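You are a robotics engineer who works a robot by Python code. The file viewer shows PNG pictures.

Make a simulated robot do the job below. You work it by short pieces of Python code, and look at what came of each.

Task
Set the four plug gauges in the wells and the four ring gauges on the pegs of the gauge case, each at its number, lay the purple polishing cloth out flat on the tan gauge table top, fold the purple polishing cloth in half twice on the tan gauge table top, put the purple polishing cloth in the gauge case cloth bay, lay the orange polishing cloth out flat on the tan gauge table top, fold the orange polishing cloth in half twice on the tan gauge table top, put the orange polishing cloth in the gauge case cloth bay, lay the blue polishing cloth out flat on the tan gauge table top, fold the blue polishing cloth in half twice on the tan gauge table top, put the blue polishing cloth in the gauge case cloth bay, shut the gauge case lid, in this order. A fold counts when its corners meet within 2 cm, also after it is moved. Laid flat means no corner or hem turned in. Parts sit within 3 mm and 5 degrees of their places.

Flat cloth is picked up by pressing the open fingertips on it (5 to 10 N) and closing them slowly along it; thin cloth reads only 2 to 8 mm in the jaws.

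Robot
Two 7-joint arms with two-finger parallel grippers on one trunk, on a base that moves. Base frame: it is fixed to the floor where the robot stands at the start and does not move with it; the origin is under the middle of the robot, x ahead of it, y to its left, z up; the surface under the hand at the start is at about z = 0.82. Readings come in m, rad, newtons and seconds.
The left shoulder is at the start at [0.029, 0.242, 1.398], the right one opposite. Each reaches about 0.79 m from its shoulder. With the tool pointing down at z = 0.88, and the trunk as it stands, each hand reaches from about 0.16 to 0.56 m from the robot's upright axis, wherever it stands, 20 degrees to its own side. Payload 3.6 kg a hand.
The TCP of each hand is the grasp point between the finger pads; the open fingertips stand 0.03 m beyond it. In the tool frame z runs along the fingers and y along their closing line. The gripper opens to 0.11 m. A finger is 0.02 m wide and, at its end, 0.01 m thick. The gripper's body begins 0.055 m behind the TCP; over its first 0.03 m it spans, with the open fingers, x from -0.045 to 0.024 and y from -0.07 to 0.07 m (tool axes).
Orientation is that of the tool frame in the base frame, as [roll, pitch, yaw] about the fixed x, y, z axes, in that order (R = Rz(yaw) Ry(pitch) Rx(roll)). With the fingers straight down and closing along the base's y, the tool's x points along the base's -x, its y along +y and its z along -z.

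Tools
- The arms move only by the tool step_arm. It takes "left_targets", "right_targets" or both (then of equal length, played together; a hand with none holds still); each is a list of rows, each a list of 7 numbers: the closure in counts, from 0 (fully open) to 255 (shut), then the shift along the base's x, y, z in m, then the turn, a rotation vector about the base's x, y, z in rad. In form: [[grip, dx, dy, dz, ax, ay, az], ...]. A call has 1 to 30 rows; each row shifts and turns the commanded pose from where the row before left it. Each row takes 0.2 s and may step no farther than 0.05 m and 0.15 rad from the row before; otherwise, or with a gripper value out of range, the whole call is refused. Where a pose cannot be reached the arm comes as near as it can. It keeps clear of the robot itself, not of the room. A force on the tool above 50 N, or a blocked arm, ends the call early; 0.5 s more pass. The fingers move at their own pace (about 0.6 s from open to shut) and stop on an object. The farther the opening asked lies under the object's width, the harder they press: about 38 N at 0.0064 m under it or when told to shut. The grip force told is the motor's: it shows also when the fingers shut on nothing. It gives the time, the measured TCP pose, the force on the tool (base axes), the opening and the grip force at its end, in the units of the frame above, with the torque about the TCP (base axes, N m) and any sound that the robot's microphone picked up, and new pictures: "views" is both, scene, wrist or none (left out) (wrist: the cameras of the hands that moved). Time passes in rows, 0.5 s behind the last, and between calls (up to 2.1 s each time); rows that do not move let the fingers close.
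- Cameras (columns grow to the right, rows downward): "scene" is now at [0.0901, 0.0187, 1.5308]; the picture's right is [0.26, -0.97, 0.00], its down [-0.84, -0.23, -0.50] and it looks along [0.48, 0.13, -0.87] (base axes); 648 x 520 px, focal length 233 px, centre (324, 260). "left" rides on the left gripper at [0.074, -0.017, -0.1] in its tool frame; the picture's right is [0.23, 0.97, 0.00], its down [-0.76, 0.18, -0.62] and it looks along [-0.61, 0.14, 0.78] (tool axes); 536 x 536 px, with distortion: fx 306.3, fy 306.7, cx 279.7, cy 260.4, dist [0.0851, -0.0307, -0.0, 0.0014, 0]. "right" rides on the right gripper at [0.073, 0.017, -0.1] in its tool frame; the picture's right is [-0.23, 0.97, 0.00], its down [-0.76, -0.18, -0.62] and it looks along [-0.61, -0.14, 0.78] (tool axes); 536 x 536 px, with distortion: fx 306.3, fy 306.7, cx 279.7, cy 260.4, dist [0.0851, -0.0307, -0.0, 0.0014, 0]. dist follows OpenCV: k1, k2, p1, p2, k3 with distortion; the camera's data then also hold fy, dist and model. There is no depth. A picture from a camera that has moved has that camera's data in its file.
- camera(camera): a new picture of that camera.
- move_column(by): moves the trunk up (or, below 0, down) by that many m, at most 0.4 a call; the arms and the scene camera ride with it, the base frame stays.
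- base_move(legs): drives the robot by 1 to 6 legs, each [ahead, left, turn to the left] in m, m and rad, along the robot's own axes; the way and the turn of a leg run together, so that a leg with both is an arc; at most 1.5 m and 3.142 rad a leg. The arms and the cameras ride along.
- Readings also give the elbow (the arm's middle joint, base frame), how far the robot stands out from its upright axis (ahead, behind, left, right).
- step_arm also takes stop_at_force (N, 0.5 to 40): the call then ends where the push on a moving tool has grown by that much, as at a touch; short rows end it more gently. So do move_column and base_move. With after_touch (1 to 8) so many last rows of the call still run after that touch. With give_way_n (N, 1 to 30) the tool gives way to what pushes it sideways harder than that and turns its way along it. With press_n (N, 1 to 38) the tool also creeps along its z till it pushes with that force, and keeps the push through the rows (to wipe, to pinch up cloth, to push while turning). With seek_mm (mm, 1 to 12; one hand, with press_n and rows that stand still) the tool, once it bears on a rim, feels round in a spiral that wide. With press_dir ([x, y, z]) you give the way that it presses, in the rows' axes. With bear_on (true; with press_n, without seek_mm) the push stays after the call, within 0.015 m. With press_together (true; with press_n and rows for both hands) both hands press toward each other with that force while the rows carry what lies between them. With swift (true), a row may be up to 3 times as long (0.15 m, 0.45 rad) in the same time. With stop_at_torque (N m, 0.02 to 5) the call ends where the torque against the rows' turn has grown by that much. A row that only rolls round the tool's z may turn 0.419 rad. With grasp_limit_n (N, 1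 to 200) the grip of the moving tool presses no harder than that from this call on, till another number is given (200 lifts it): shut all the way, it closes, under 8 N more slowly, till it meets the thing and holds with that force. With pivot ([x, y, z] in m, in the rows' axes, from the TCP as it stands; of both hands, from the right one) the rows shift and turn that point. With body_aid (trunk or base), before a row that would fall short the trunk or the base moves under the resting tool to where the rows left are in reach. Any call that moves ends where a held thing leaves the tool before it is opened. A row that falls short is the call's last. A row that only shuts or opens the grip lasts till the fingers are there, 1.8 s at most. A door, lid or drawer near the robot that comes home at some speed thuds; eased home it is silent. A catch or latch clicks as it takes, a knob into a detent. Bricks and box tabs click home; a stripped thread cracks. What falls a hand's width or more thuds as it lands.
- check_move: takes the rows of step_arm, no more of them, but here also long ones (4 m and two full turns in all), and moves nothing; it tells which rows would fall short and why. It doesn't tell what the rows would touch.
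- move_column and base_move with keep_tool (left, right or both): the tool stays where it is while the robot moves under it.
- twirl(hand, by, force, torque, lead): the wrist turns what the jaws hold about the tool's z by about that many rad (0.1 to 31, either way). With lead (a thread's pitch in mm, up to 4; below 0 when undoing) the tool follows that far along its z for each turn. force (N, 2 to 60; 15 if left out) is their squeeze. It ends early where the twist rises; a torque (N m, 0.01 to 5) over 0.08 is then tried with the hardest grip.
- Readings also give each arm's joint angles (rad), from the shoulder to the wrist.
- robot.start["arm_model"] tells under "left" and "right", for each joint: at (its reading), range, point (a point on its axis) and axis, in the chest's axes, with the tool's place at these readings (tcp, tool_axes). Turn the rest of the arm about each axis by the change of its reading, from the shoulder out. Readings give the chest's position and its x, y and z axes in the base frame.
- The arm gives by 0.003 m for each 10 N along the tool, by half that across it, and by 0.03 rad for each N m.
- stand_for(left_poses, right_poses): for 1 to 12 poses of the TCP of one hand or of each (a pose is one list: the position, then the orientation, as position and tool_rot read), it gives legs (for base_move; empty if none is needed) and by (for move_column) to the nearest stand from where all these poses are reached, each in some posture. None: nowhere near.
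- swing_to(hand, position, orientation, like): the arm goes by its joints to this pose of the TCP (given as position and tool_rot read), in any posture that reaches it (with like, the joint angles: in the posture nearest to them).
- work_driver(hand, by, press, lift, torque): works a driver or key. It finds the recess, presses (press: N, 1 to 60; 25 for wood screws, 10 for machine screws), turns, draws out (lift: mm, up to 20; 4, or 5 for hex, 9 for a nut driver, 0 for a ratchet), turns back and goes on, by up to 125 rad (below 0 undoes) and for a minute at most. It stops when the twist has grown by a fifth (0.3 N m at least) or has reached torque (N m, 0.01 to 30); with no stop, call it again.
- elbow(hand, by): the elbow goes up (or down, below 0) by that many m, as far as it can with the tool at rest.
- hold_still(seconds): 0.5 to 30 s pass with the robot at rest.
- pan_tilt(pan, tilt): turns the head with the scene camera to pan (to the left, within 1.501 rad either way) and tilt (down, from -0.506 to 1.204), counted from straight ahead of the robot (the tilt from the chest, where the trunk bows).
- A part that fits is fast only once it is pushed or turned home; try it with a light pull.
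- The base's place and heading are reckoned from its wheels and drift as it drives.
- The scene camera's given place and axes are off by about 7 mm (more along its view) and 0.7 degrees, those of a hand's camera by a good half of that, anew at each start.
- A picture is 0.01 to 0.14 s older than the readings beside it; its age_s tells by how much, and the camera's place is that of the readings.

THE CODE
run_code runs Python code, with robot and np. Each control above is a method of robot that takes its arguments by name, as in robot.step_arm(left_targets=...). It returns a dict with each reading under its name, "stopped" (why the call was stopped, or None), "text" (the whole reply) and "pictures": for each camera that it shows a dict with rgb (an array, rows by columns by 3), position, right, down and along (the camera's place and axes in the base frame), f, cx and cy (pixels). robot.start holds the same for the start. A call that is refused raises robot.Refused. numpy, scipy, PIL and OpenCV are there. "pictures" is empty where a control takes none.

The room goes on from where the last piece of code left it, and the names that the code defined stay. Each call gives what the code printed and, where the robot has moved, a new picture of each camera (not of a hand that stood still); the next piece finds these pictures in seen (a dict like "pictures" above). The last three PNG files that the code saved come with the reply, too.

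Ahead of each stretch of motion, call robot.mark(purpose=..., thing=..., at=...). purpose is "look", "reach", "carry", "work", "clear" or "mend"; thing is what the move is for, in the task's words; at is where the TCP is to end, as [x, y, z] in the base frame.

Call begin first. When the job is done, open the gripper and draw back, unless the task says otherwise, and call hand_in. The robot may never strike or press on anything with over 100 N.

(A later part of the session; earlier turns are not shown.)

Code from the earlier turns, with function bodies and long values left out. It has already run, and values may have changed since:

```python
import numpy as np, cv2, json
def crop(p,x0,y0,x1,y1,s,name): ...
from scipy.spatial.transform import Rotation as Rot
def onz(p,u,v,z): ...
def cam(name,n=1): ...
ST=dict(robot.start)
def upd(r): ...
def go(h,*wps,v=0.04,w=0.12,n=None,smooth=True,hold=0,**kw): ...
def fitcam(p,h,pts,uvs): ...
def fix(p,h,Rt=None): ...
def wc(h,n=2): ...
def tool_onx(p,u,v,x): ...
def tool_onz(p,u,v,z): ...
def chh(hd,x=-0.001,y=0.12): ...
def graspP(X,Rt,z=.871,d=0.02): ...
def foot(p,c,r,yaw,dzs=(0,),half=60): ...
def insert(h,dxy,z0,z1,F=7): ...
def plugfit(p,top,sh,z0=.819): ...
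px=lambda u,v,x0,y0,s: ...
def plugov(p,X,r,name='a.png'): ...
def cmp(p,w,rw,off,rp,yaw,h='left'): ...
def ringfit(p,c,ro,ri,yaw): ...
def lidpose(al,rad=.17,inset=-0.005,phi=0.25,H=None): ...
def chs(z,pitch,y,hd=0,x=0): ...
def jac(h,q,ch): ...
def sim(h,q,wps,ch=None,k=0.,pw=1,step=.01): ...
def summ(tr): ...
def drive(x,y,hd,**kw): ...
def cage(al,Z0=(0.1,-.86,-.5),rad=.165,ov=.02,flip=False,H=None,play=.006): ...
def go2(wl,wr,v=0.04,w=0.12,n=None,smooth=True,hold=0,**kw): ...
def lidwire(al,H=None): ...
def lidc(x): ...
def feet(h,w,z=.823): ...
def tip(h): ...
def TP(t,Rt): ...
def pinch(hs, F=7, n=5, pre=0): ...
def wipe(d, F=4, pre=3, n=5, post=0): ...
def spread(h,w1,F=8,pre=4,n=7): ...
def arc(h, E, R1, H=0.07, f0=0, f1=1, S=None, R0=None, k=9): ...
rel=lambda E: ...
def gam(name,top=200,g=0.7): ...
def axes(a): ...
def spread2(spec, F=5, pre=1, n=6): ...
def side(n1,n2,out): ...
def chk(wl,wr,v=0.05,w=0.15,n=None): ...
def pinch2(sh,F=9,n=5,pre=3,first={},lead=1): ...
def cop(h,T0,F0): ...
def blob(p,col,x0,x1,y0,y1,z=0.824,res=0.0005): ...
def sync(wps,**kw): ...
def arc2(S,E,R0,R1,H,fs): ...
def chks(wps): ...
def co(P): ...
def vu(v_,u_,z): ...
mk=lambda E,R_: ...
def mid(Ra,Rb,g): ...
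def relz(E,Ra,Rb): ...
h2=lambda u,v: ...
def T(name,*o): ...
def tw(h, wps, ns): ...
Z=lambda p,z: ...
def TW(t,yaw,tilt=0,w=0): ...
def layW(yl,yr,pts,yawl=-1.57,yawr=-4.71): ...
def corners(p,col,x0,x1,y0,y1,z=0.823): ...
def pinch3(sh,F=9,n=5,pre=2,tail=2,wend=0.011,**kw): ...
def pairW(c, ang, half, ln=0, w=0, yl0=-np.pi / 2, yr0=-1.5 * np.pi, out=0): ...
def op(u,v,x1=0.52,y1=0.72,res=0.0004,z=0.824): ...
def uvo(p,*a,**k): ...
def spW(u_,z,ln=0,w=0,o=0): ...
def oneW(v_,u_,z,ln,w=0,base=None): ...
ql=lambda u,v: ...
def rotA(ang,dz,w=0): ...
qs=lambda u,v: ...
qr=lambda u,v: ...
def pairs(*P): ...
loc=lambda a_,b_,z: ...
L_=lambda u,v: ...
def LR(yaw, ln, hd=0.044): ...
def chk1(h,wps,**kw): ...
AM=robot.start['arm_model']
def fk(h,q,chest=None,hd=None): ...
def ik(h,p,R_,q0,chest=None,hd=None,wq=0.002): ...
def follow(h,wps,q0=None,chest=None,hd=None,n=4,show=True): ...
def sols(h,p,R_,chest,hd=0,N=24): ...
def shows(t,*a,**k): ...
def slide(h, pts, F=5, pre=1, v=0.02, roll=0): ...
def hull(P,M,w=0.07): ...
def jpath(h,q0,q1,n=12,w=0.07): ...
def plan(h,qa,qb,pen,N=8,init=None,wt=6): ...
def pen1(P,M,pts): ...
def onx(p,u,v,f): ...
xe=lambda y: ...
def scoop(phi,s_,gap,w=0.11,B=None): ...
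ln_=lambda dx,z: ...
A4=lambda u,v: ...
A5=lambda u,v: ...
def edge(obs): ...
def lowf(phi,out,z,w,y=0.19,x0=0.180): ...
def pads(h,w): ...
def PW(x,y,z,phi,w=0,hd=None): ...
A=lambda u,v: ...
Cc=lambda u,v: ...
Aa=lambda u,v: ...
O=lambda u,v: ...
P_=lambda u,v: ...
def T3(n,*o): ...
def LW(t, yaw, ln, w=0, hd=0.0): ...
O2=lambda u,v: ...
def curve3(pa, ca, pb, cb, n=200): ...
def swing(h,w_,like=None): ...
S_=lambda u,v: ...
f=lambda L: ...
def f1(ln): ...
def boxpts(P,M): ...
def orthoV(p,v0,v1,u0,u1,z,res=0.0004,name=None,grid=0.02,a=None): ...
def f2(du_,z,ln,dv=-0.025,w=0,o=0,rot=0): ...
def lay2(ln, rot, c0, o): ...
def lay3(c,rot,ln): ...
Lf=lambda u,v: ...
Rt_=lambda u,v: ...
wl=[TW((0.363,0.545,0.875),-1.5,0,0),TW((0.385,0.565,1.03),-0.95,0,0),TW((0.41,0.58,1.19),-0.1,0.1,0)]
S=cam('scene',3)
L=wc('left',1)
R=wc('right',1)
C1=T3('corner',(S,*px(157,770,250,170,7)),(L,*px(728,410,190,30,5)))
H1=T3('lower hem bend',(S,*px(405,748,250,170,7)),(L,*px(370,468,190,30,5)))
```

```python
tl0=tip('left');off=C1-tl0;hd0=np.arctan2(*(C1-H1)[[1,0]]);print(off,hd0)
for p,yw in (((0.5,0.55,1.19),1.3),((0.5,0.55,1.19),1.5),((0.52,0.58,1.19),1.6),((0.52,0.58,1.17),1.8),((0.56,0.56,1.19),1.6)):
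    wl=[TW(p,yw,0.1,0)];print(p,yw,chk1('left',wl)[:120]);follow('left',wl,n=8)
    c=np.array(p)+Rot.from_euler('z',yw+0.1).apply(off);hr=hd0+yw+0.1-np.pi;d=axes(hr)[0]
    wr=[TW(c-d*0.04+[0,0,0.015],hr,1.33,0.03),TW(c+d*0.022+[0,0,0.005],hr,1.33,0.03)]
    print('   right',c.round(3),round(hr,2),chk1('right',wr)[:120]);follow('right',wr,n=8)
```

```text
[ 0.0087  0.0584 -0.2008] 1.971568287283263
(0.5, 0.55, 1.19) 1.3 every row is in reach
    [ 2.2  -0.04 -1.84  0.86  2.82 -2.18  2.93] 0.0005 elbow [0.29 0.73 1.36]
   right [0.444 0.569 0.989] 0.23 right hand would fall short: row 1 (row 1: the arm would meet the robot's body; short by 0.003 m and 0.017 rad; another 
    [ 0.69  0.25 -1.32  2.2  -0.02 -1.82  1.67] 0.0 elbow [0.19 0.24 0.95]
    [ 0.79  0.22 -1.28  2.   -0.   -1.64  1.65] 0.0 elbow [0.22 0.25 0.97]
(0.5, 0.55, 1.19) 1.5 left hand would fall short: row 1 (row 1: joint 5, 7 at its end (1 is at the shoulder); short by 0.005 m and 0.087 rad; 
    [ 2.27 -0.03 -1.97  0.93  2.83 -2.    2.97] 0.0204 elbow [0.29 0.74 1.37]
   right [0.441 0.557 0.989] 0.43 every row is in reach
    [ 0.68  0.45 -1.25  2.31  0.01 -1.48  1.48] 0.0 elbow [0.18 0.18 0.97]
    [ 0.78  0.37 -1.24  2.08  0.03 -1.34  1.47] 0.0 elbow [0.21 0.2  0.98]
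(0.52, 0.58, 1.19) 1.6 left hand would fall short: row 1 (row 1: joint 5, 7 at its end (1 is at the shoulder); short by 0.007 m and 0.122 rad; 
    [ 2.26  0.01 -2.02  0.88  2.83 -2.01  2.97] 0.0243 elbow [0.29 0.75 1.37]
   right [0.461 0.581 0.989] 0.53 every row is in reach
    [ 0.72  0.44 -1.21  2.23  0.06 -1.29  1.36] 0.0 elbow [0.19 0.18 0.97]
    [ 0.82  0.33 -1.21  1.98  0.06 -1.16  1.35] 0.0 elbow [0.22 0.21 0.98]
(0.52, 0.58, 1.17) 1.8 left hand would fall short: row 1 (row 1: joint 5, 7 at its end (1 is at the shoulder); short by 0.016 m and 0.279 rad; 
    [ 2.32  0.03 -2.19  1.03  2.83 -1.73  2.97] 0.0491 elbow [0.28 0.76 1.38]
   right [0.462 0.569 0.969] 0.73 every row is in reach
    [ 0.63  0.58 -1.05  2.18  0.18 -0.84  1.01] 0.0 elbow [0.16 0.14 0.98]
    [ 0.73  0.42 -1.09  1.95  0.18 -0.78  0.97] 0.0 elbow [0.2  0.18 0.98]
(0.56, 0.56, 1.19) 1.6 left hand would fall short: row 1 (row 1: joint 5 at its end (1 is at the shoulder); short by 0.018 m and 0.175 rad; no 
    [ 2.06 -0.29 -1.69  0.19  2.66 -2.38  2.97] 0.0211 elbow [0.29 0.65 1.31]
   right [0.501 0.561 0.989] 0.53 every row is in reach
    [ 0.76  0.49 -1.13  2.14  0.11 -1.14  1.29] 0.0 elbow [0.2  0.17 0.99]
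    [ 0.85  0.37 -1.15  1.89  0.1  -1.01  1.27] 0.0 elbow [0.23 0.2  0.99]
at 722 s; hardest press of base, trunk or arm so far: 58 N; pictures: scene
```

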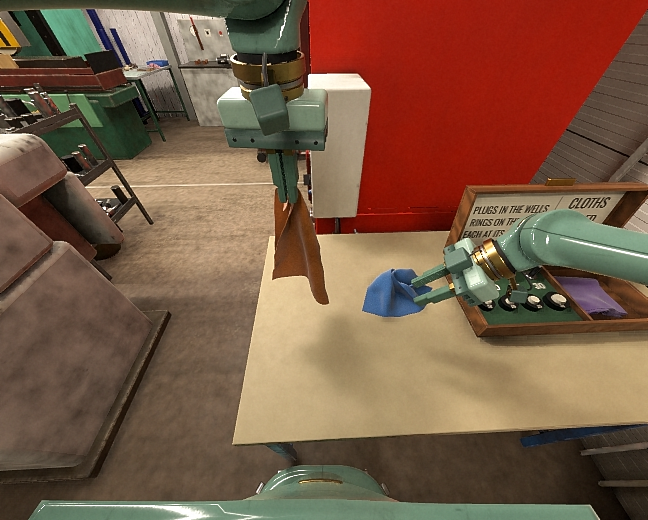

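```python
pL=np.array((0.515,0.56,1.185));yw=1.28
c=pL+Rot.from_euler('z',yw+0.1).apply(off);hr=0.38;d=axes(hr)[0]
wl=[TW((0.47,0.575,1.187),0.6,0.1,0),TW(pL,yw,0.1,0)]
wr=[TW((0.385,0.45,0.995),0.85,1.05,0.036),TW(c-d*0.055+[0,0,0.018],hr,1.33,0.036)]
print(c,chk(wl,wr,v=0.03,w=0.1));follow('left',wl);follow('right',wr)
```

```text
[0.4594 0.5796 0.9842] (16, 'every row is in reach')
    [ 2.16  0.19 -1.64  1.26  2.65 -2.16  2.43] 0.0002 elbow [0.3  0.8  1.35]
    [ 2.16 -0.04 -1.79  0.79  2.77 -2.23  2.89] 0.0004 elbow [0.3  0.73 1.34]
    [ 1.08  1.05 -1.35  2.43  0.67 -0.83  1.02] 0.0003 elbow [0.17 0.03 1.11]
    [ 0.7   0.35 -1.29  2.25 -0.01 -1.58  1.54] 0.0 elbow [0.19 0.21 0.96]
at 722 s; hardest press of base, trunk or arm so far: 58 N; pictures: scene
```

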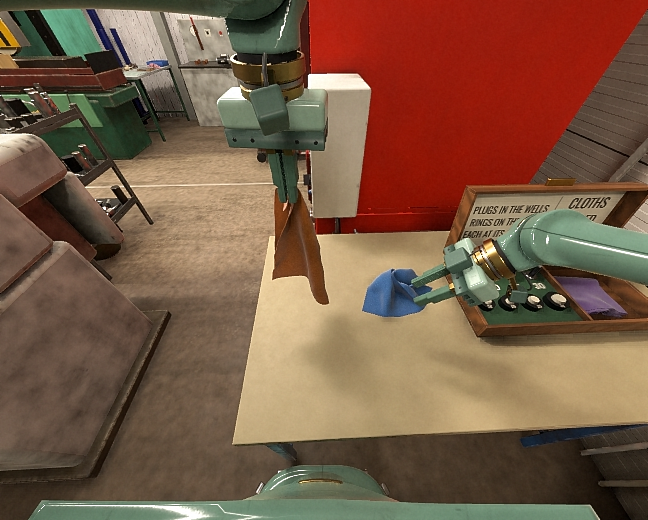

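```python
robot.mark(purpose='reach',thing='orange polishing cloth',at=wr[-1][0].round(3).tolist())
r=go2(wl,wr,n=18,hold=8)
S=cam('scene',2);L=wc('left',1);R=wc('right',1)
crop(S,250,130,400,330,5,'s.png');gam('s.png',220,0.8)
crop(L,130,30,400,280,4,'l.png');gam('l.png',220,0.8)
crop(R,150,120,420,340,4,'r.png');gam('r.png',220,0.8)
print(tip('left'),tip('right'))
```

```text
t 727.4
 left p [0.5143, 0.5573, 1.2151] rot [-3.133, 0.1, -1.862] F [-0.3, 0.0, -0.2] w 0.0026 gf 13.1 elbow [0.29 0.73 1.36] q [ 2.2 -0.1 -2.   0.8  2.9 -2.1  2.8]
 right p [0.3818, 0.5478, 1.009] rot [-3.124, 1.326, -2.744] F [-0.1, -0.4, -0.3] w 0.0364 gf 0.1 elbow [0.22 0.2  0.99] q [ 0.8  0.4 -1.4  2.3  0.1 -1.7  1.7]
 >> left joints allow a turn about the tool's z of: [6.283, -0.175]
 >> right joints allow a turn about the tool's z of: [2.269, -6.283]
[0.5154 0.5601 1.1853] [0.4088 0.5586 1.0017]
at 727 s; hardest press of base, trunk or arm so far: 58 N; pictures: scene, right, left, s.png, l.png, r.png
```

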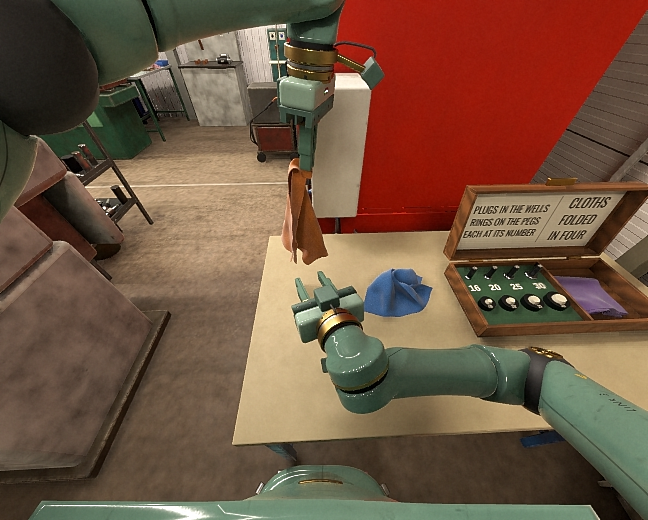

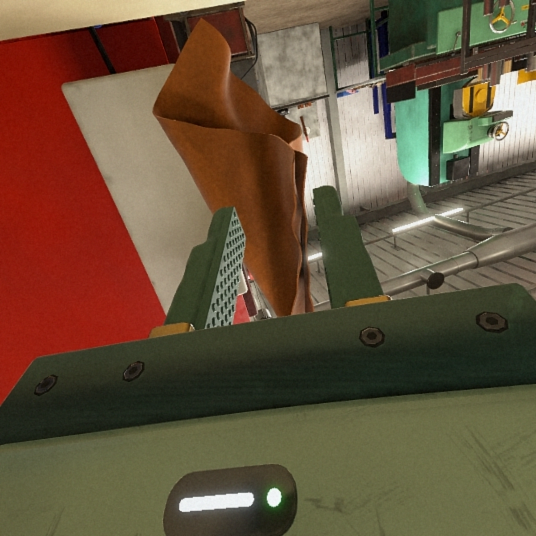

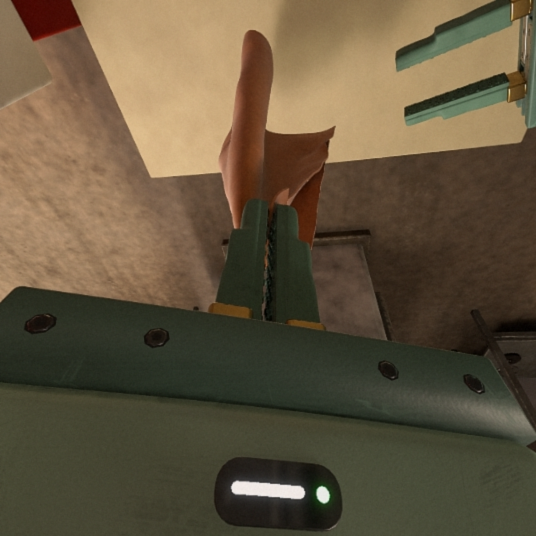

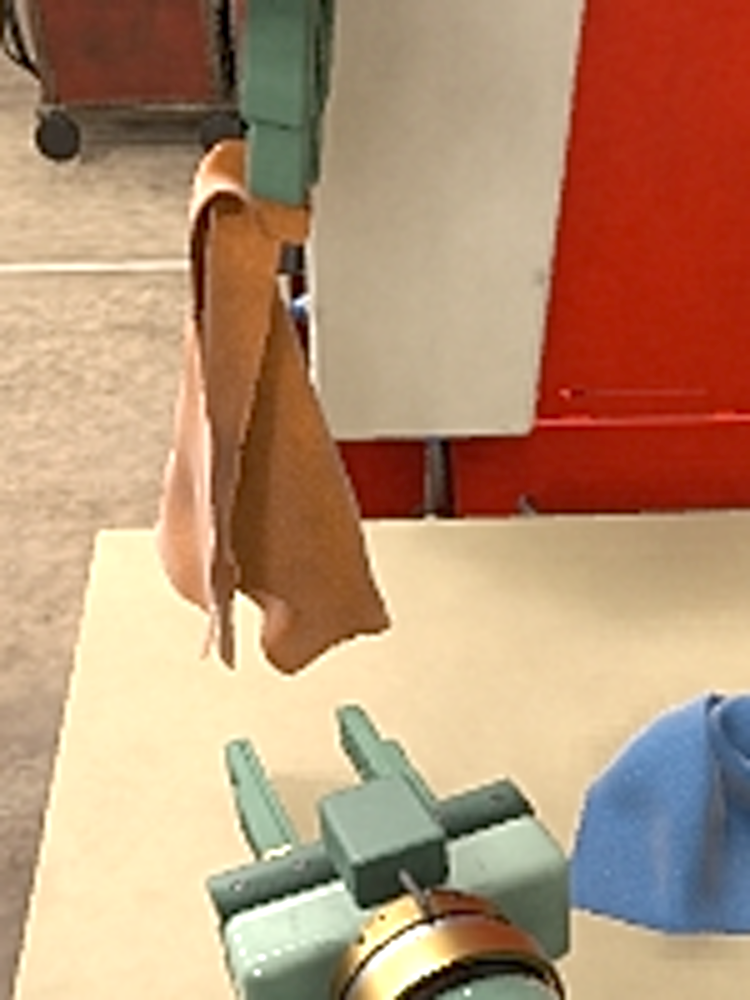

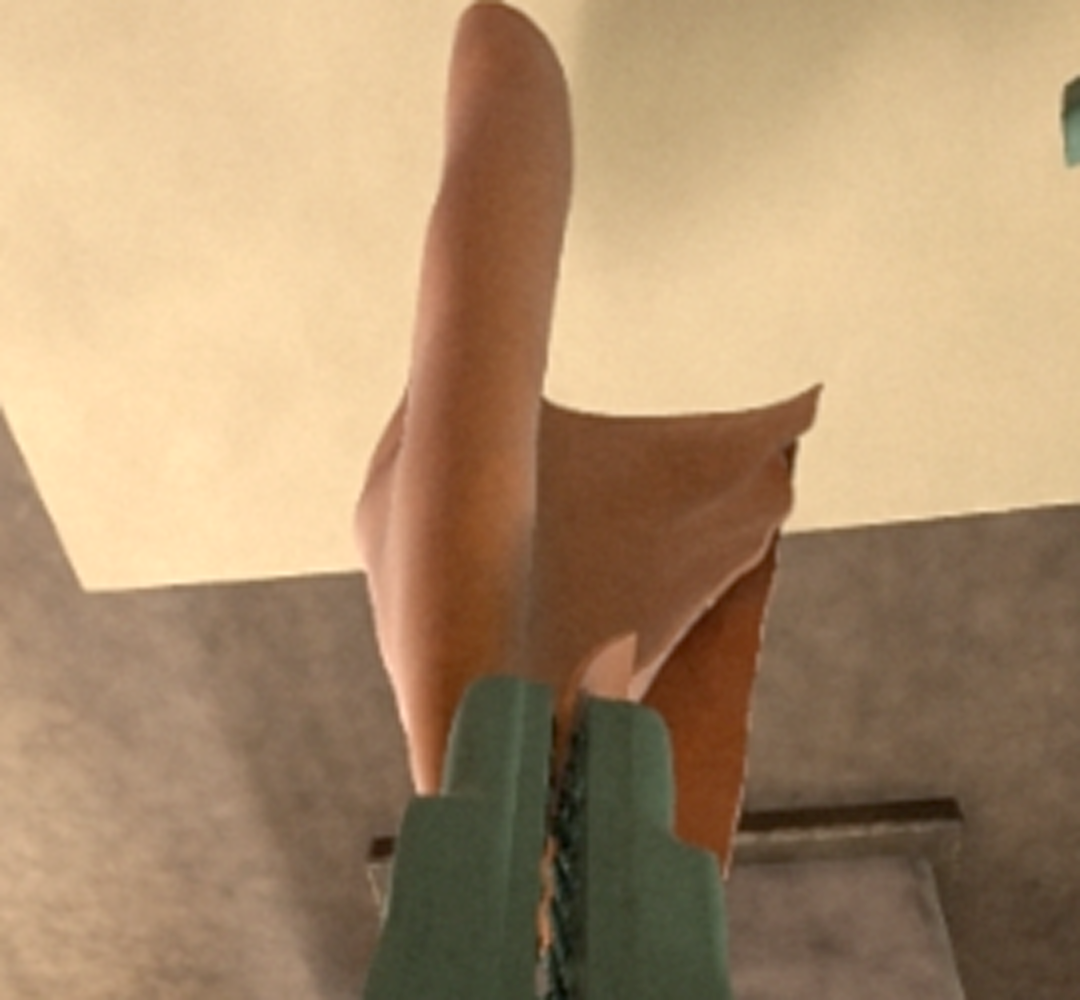

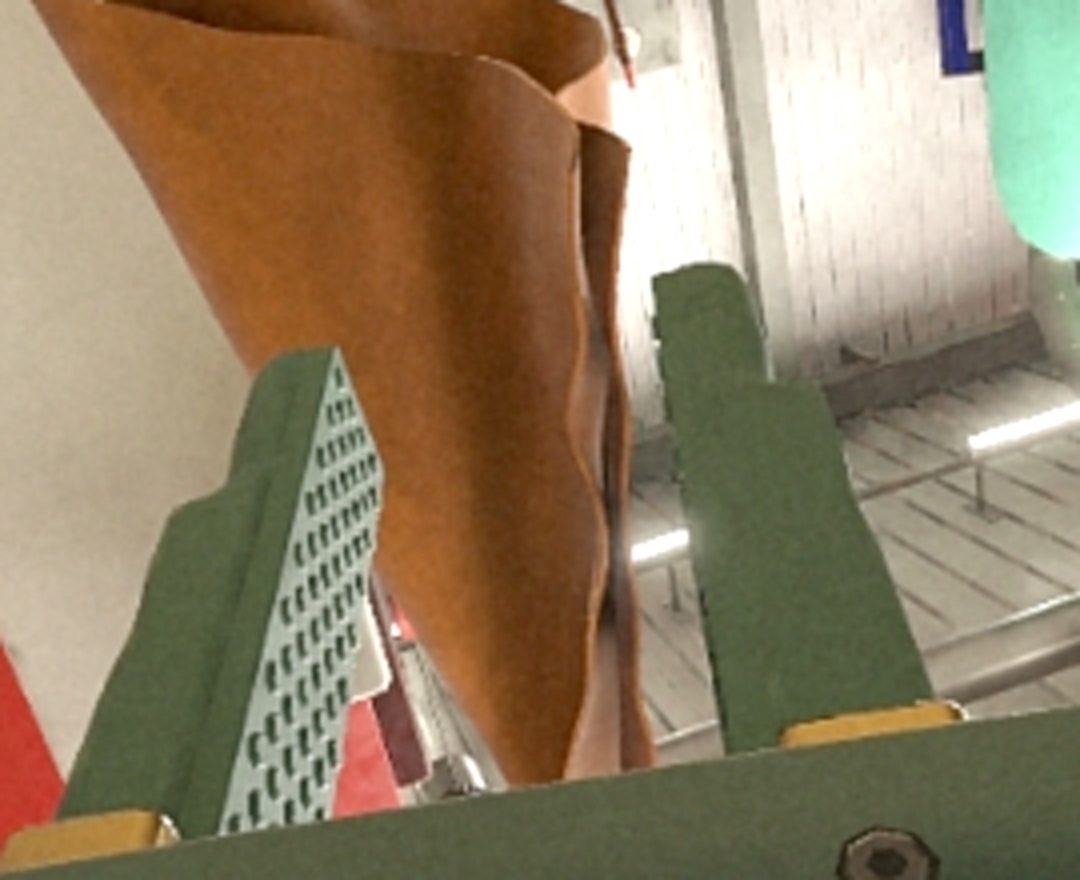

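```python
upd(robot.hold_still(seconds=0.5))
S=cam('scene',2);L=wc('left',1);R=wc('right',1)
crop(S,275,220,320,275,18,'s.png');gam('s.png',220,0.8)
crop(L,280,110,350,200,11,'l.png');gam('l.png',220,0.8)
crop(R,255,115,335,215,10,'r.png');gam('r.png',160,0.7)
```

```text
at 728 s; hardest press of base, trunk or arm so far: 58 N; pictures: scene, s.png, l.png, r.png
```

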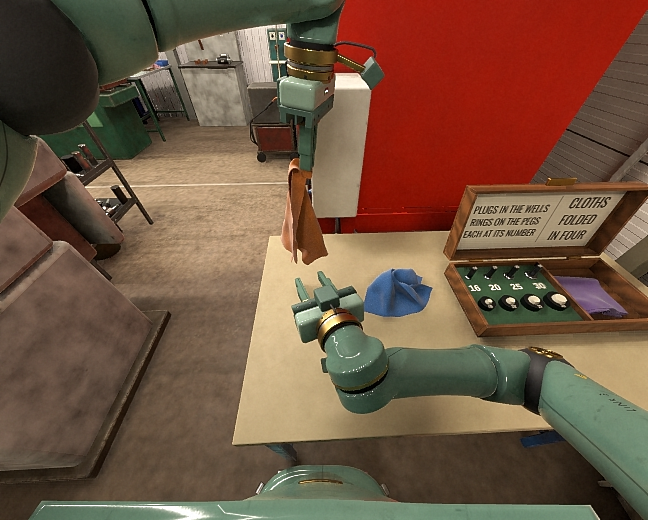

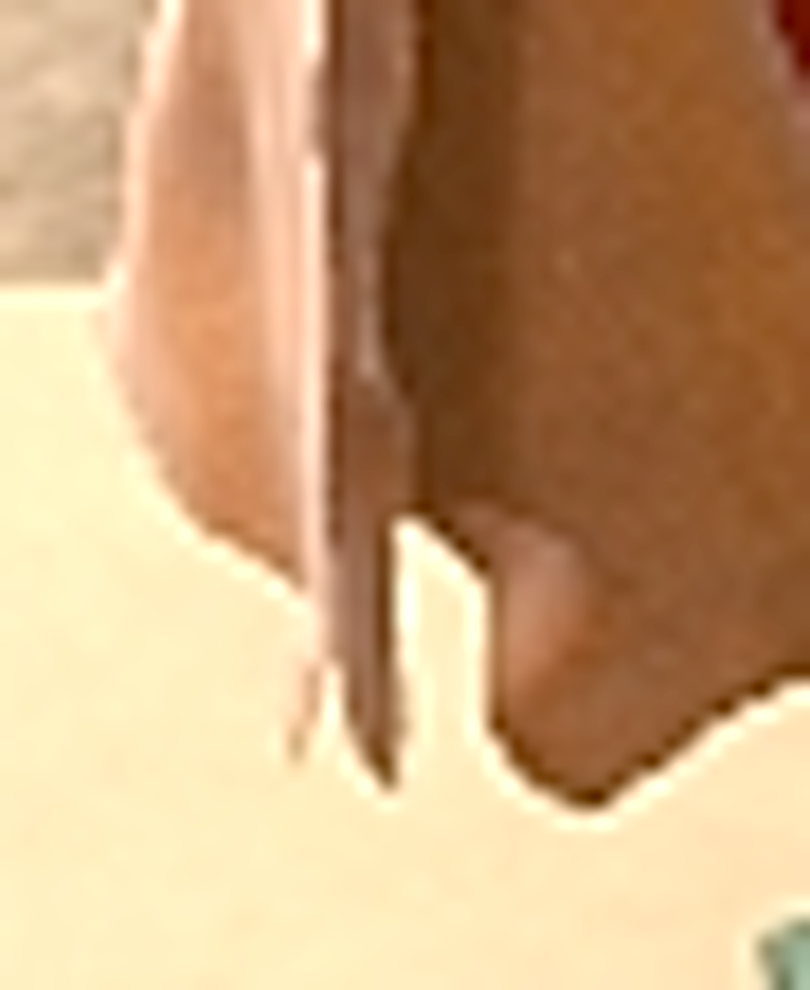

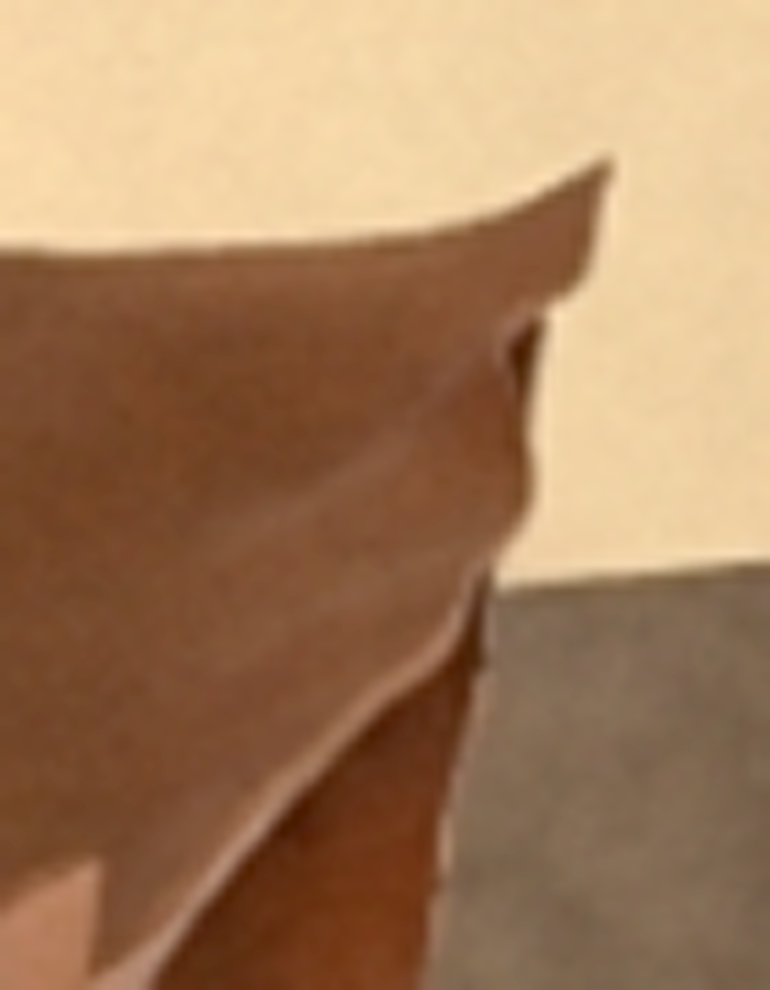

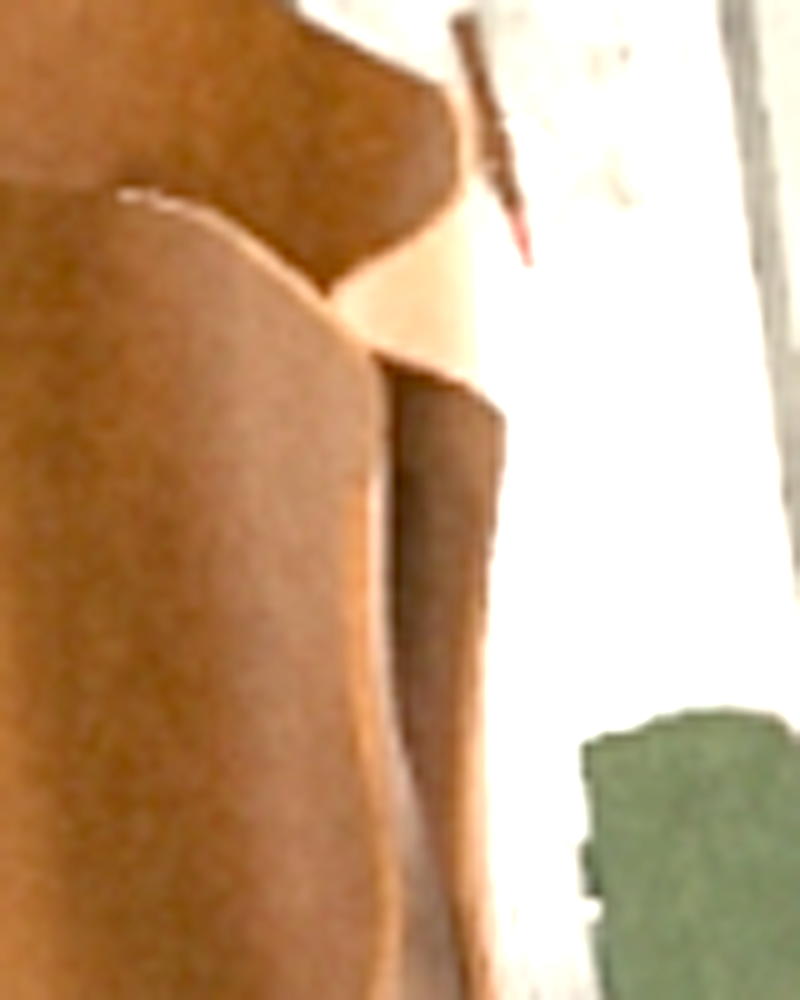

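```python
sp=lambda u,v:(S,*px(u,v,275,220,18));lp=lambda u,v:(L,*px(u,v,280,110,11));rp=lambda u,v:(R,*px(u,v,255,115,10))
T3('C1 s-l',sp(390,795),lp(612,155))
T3('C1 l-r a',lp(612,155),rp(378,360))
T3('C1 l-r b',lp(612,155),rp(358,490))
T3('C1 s-r a',sp(390,795),rp(378,360))
T3('C1 s-r b',sp(390,795),rp(358,490))
T3('C2 s-r',sp(293,772),rp(505,415))
T3('C2 l-r',lp(545,312),rp(505,415))
T3('C2 s-l',sp(293,772),lp(545,312))
```

```text
C1 s-l [0.4637 0.5918 0.9846] [0.0001, 0.0001]
C1 l-r a [0.4634 0.5926 0.9811] [0.0004, 0.0004]
C1 l-r b [0.4642 0.5899 0.9884] [0.0003, 0.0003]
C1 s-r a [0.4665 0.5929 0.9813] [0.0005, 0.0005]
C1 s-r b [0.4613 0.5901 0.9878] [0.0014, 0.0014]
C2 s-r [0.4665 0.6027 0.9865] [0.0013, 0.0013]
C2 l-r [0.4696 0.6034 0.9874] [0.0009, 0.0009]
C2 s-l [0.4688 0.6051 0.9838] [0.0007, 0.0007]
at 728 s; hardest press of base, trunk or arm so far: 58 N; pictures: none, as the robot has not moved
```

```python
ca=[px(*a,280,110,11) for a in((612,155),(560,183),(500,212),(400,238),(250,250),(100,252))]
cb=[px(*a,255,115,10) for a in((358,490),(378,360),(330,305),(240,228),(130,192),(0,180))]+[(230,129),(205,127)]
hem=curve3(L,ca,R,cb)
ca=[px(*a,280,110,11) for a in((612,155),(598,220),(585,282),(505,345),(530,420),(533,500),(490,565),(450,648))]
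cb=[px(*a,255,115,10) for a in((378,360),(365,490),(360,650),(385,900),(385,1000))]+[(293,225),(299,250),(300,268),(295,300)]
hem2=curve3(L,ca,R,cb)
# second flap: scene against right
ca=[px(*a,255,115,10) for a in((505,415),(440,378),(380,352),(335,300),(400,245),(462,190))]
for a in ca: print(np.round(onz(R,*a,0.986),4),np.round(onz(R,*a,0.978),4),np.round(onz(R,*a,0.97),4))
```

```text
(335.1818181818182, 123.63636363636364) [0.4642 0.5899 0.9884] [0.0003, 0.0003]
(330.45454545454544, 126.18181818181819) [0.4689 0.5917 0.9891] [0.0005, 0.0005]
(325.0, 128.8181818181818) [0.4742 0.5935 0.9898] [0.0005, 0.0005]
(315.9090909090909, 131.1818181818182) [0.4826 0.5988 0.9823] [0.0, 0.0]
(302.27272727272725, 132.27272727272728) [0.4966 0.6005 0.9787] [0.0, 0.0]
(288.6363636363636, 132.45454545454544) [0.5111 0.6014 0.9751] [0.0, 0.0]
(335.1818181818182, 123.63636363636364) [0.4643 0.5898 0.9896] [0.0, 0.0]
(333.9090909090909, 129.54545454545456) [0.4674 0.5876 1.0093] [0.0, 0.0]
(332.72727272727275, 135.1818181818182) [0.4701 0.5855 1.0268] [0.0, 0.0]
(325.45454545454544, 140.9090909090909) [0.477  0.5869 1.0346] [0.0, 0.0]
(327.72727272727275, 147.72727272727272) [0.476  0.587  1.0483] [0.0, 0.0]
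(328.0, 155.0) [0.477  0.5857 1.0644] [0.0, 0.0]
(324.0909090909091, 160.9090909090909) [0.4814 0.5825 1.0806] [0.0, 0.0]
(320.45454545454544, 168.45454545454544) [0.4857 0.5779 1.0999] [0.0005, 0.0005]
[0.4616 0.5993 0.986 ] [0.3963 0.5733 0.978 ] [0.331  0.5473 0.97  ]
[0.4918 0.6069 0.986 ] [0.4163 0.5783 0.978 ] [0.3408 0.5497 0.97  ]
[0.5218 0.6135 0.986 ] [0.4362 0.5827 0.978 ] [0.3505 0.5518 0.97  ]
[0.585  0.6325 0.986 ] [0.4779 0.5952 0.978 ] [0.3709 0.558  0.97  ]
[0.638  0.6602 0.986 ] [0.513  0.6136 0.978 ] [0.3881 0.5669 0.97  ]
[0.714  0.6992 0.986 ] [0.5633 0.6394 0.978 ] [0.4126 0.5796 0.97  ]
at 728 s; hardest press of base, trunk or arm so far: 58 N; pictures: none, as the robot has not moved
```

```python
d,n_=axes(0.38);dn=lambda a,b,z:a*d+b*n_+[0,0,z]
w1=TW(dn(0.654,0.3695,0.9975),0.38,1.33,0.022)
robot.mark(purpose='reach',thing='orange polishing cloth',at=TW(dn(0.672,0.362,0.993),0.38,1.33)[0].round(3).tolist())
r=go('right',w1,v=0.015,hold=1,quiet=True)
L=wc('left',1);R=wc('right',1);S=cam('scene',2)
crop(L,270,70,390,190,7,'l.png');gam('l.png',220,0.8)
crop(R,220,130,340,250,7,'r.png');gam('r.png',180,0.7);side('l.png','r.png','lr.png')
crop(S,275,235,330,290,14,'s.png');gam('s.png',220,0.8)
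print(tip('right')@d,tip('right')@n_,tip('right'),ST['right_width'])
```

```text
0.6544830100698742 0.37046106593989275 [0.4704 0.5868 0.9972] 0.0216
at 730 s; hardest press of base, trunk or arm so far: 58 N; pictures: scene, right, lr.png, s.png
```

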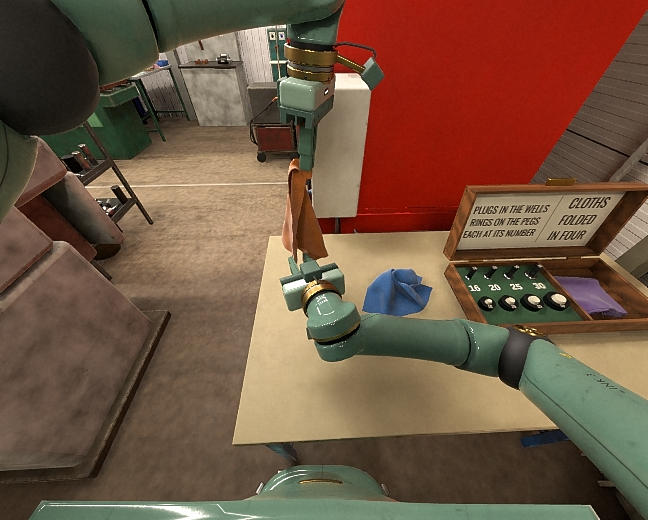

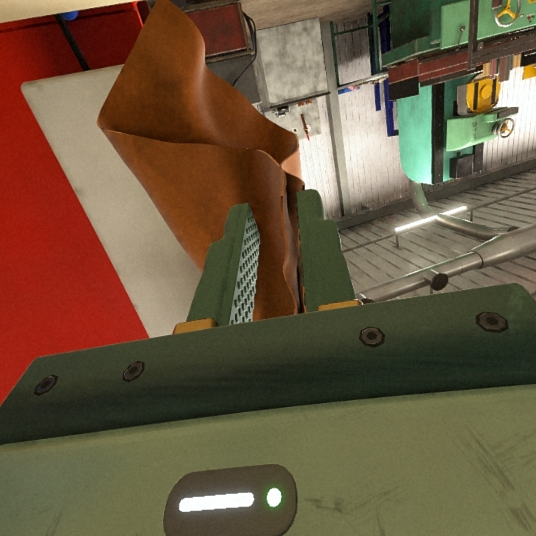

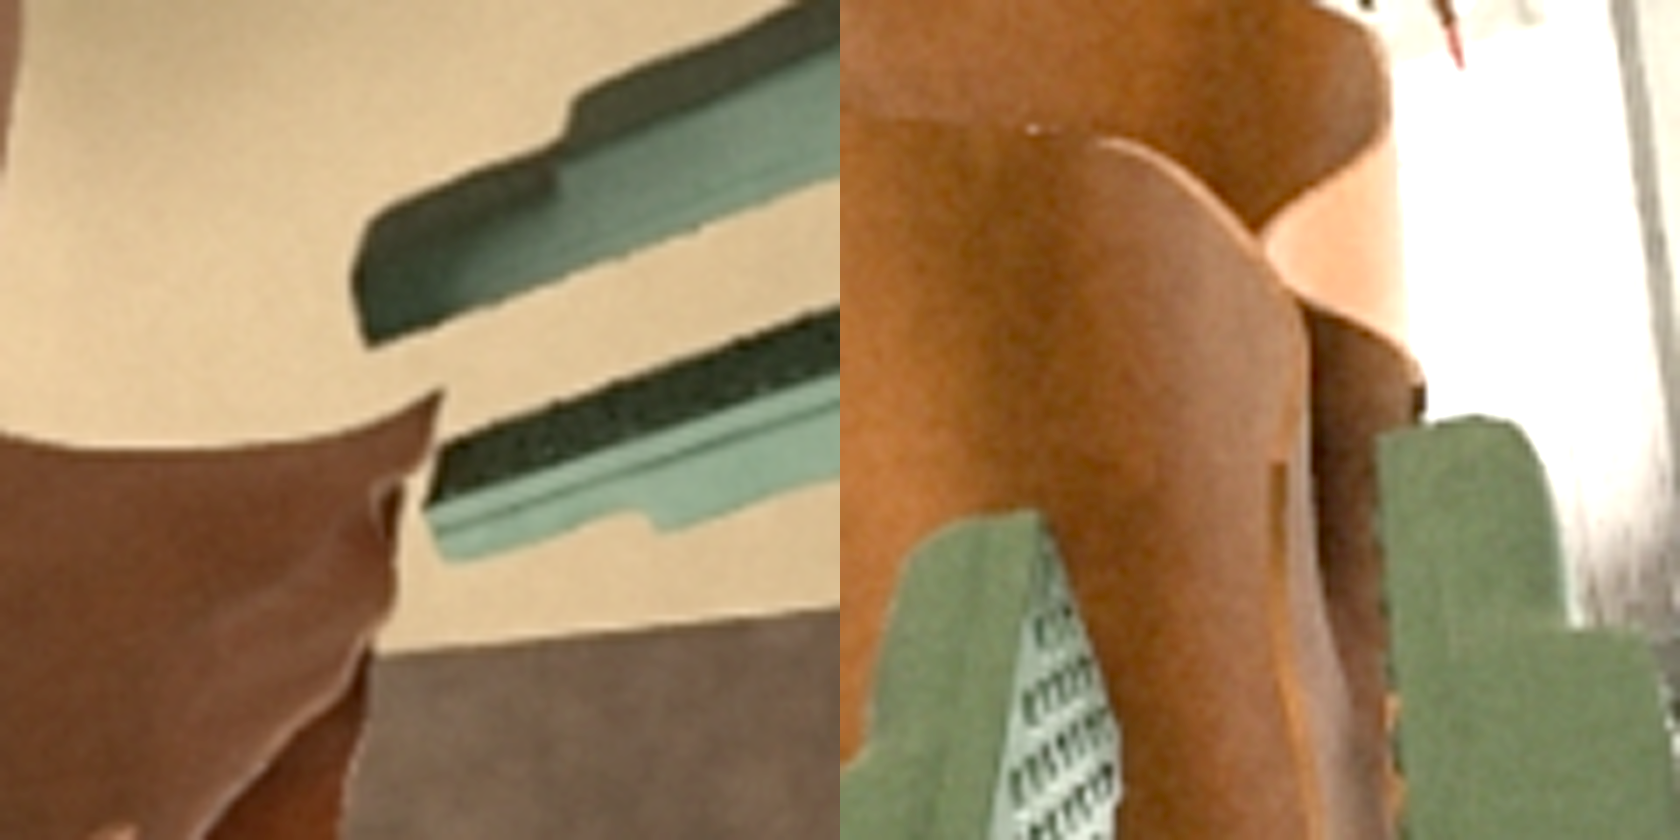

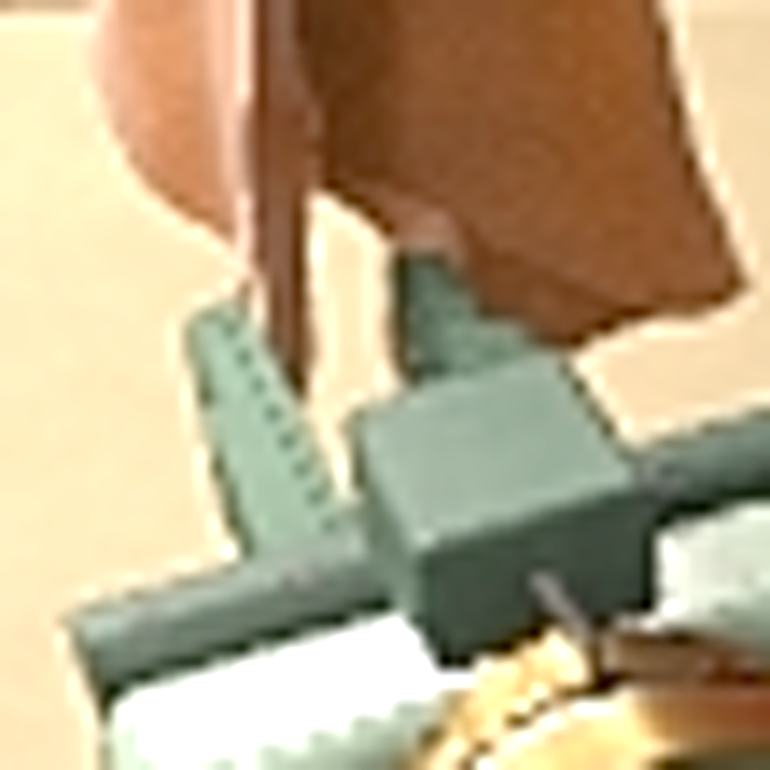

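```python
r=sync({'right':[TW(dn(a,b,z),0.38,1.33,0.022) for a,b,z in((0.6565,0.367,0.9972),(0.659,0.364,0.997),(0.661,0.360,0.9965),(0.666,0.357,0.9955),(0.672,0.357,0.994),(0.675,0.358,0.9935),(0.675,0.358,0.9935))]},quiet=True)
L=wc('left',1);R=wc('right',1);S=cam('scene',2)
crop(L,270,70,390,190,7,'l.png');gam('l.png',220,0.8)
crop(R,220,140,340,260,7,'r.png');gam('r.png',180,0.7);side('l.png','r.png','lr.png')
crop(S,275,235,330,290,14,'s.png');gam('s.png',220,0.8)
print(tip('right')@d,tip('right')@n_,tip('right'),ST['right_width'])
```

```text
0.6749898844267431 0.3581184173746421 [0.494  0.5829 0.9934] 0.0216
at 732 s; hardest press of base, trunk or arm so far: 58 N; pictures: scene, right, lr.png, s.png
```

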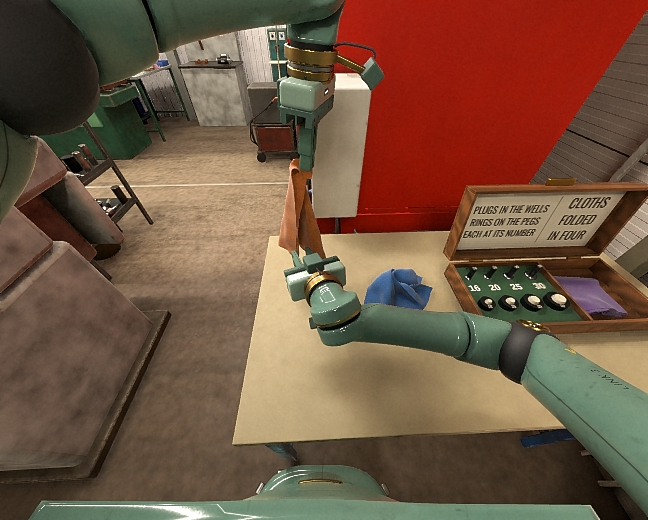

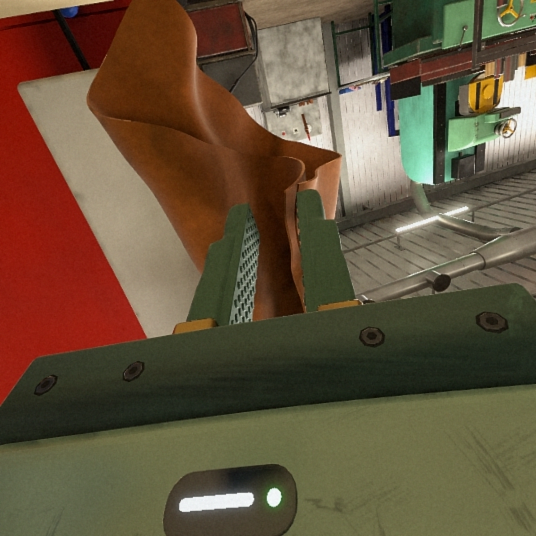

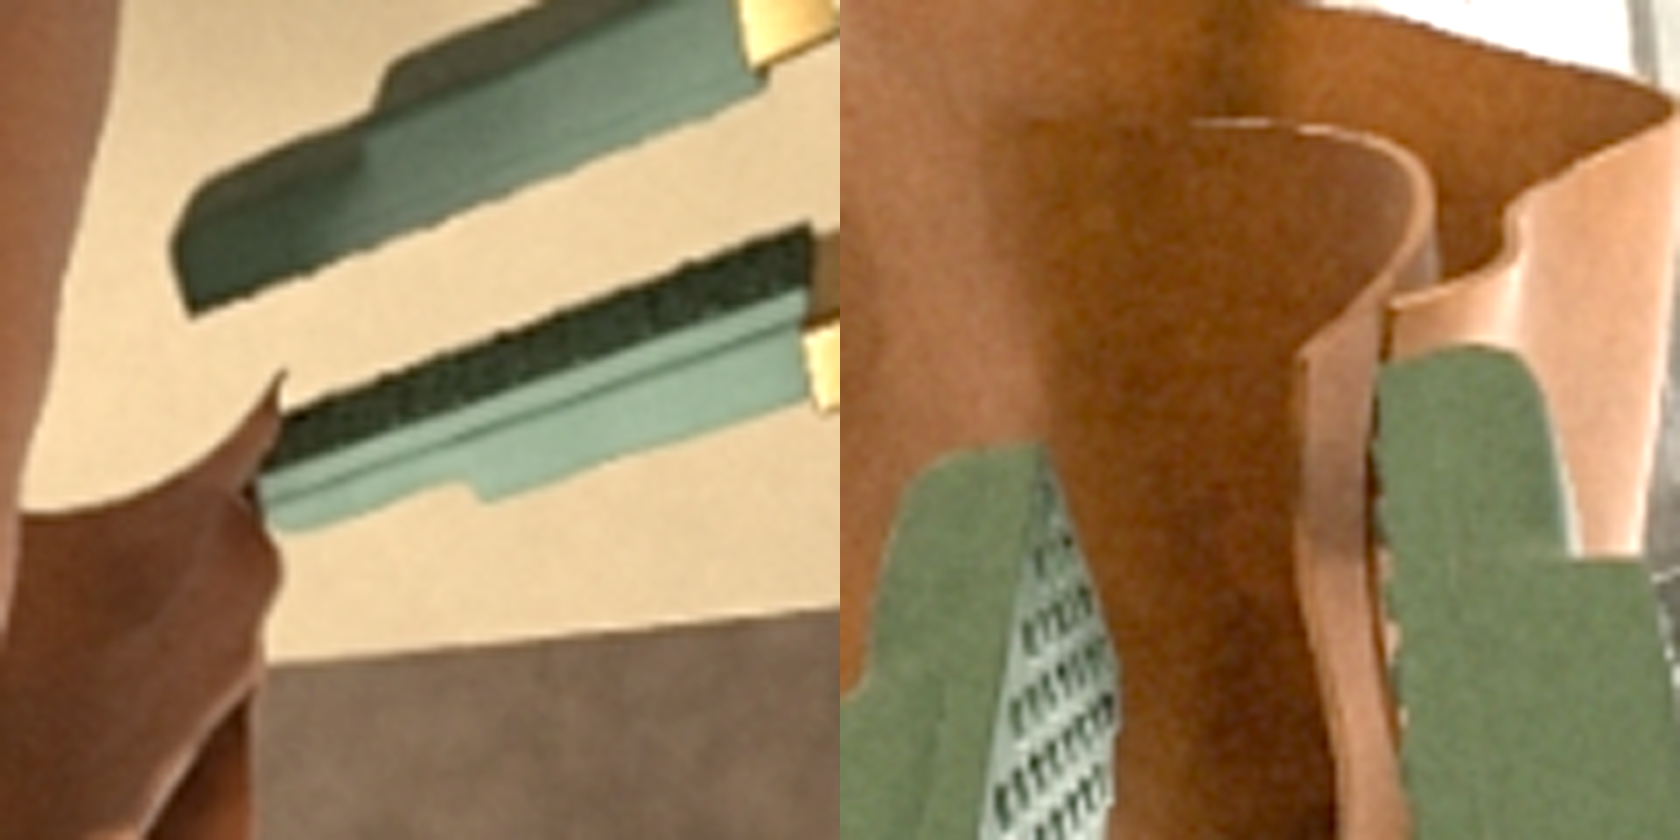

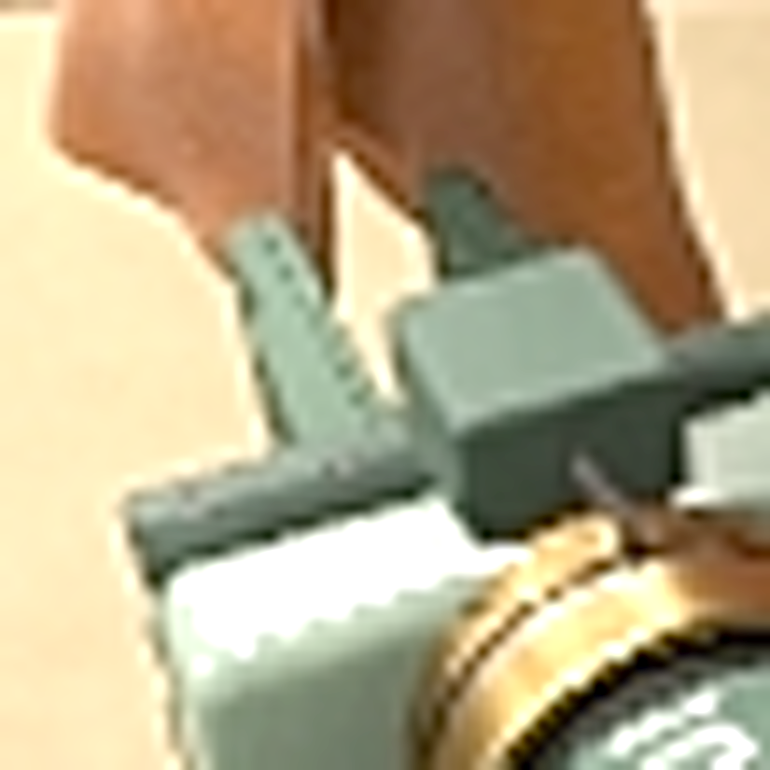

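```python
r=sync({'right':[TW(dn(a,b,z),0.38,1.33,w_) for a,b,z,w_ in((0.6755,0.3605,0.9935,0.016),(0.676,0.363,0.9935,0.011),(0.6765,0.3665,0.9935,0),(0.6765,0.3665,0.9935,0),(0.6765,0.3665,0.9935,0))]})
L=wc('left',1);R=wc('right',1);S=cam('scene',2)
crop(L,270,70,390,190,7,'l.png');gam('l.png',220,0.8)
crop(R,220,140,340,260,7,'r.png');gam('r.png',180,0.7);side('l.png','r.png','lr.png')
```

```text
t 734.6
 left p [0.5143, 0.5571, 1.2151] rot [-3.133, 0.1, -1.862] F [-0.2, -0.2, -0.4] w 0.0026 gf 12.4 elbow [0.29 0.73 1.36] q [ 2.2 -0.1 -2.   0.8  2.9 -2.1  2.8]
 right p [0.4654, 0.5795, 1.0013] rot [3.124, 1.325, -2.776] F [0.0, -0.1, -0.3] w 0.0029 gf 5.9 elbow [0.26 0.22 1.02] q [ 1.   0.3 -1.4  1.9  0.1 -1.4  1.7]
 >> right joints allow a turn about the tool's z of: [2.269, -6.109]
at 735 s; hardest press of base, trunk or arm so far: 58 N; pictures: scene, right, lr.png
```

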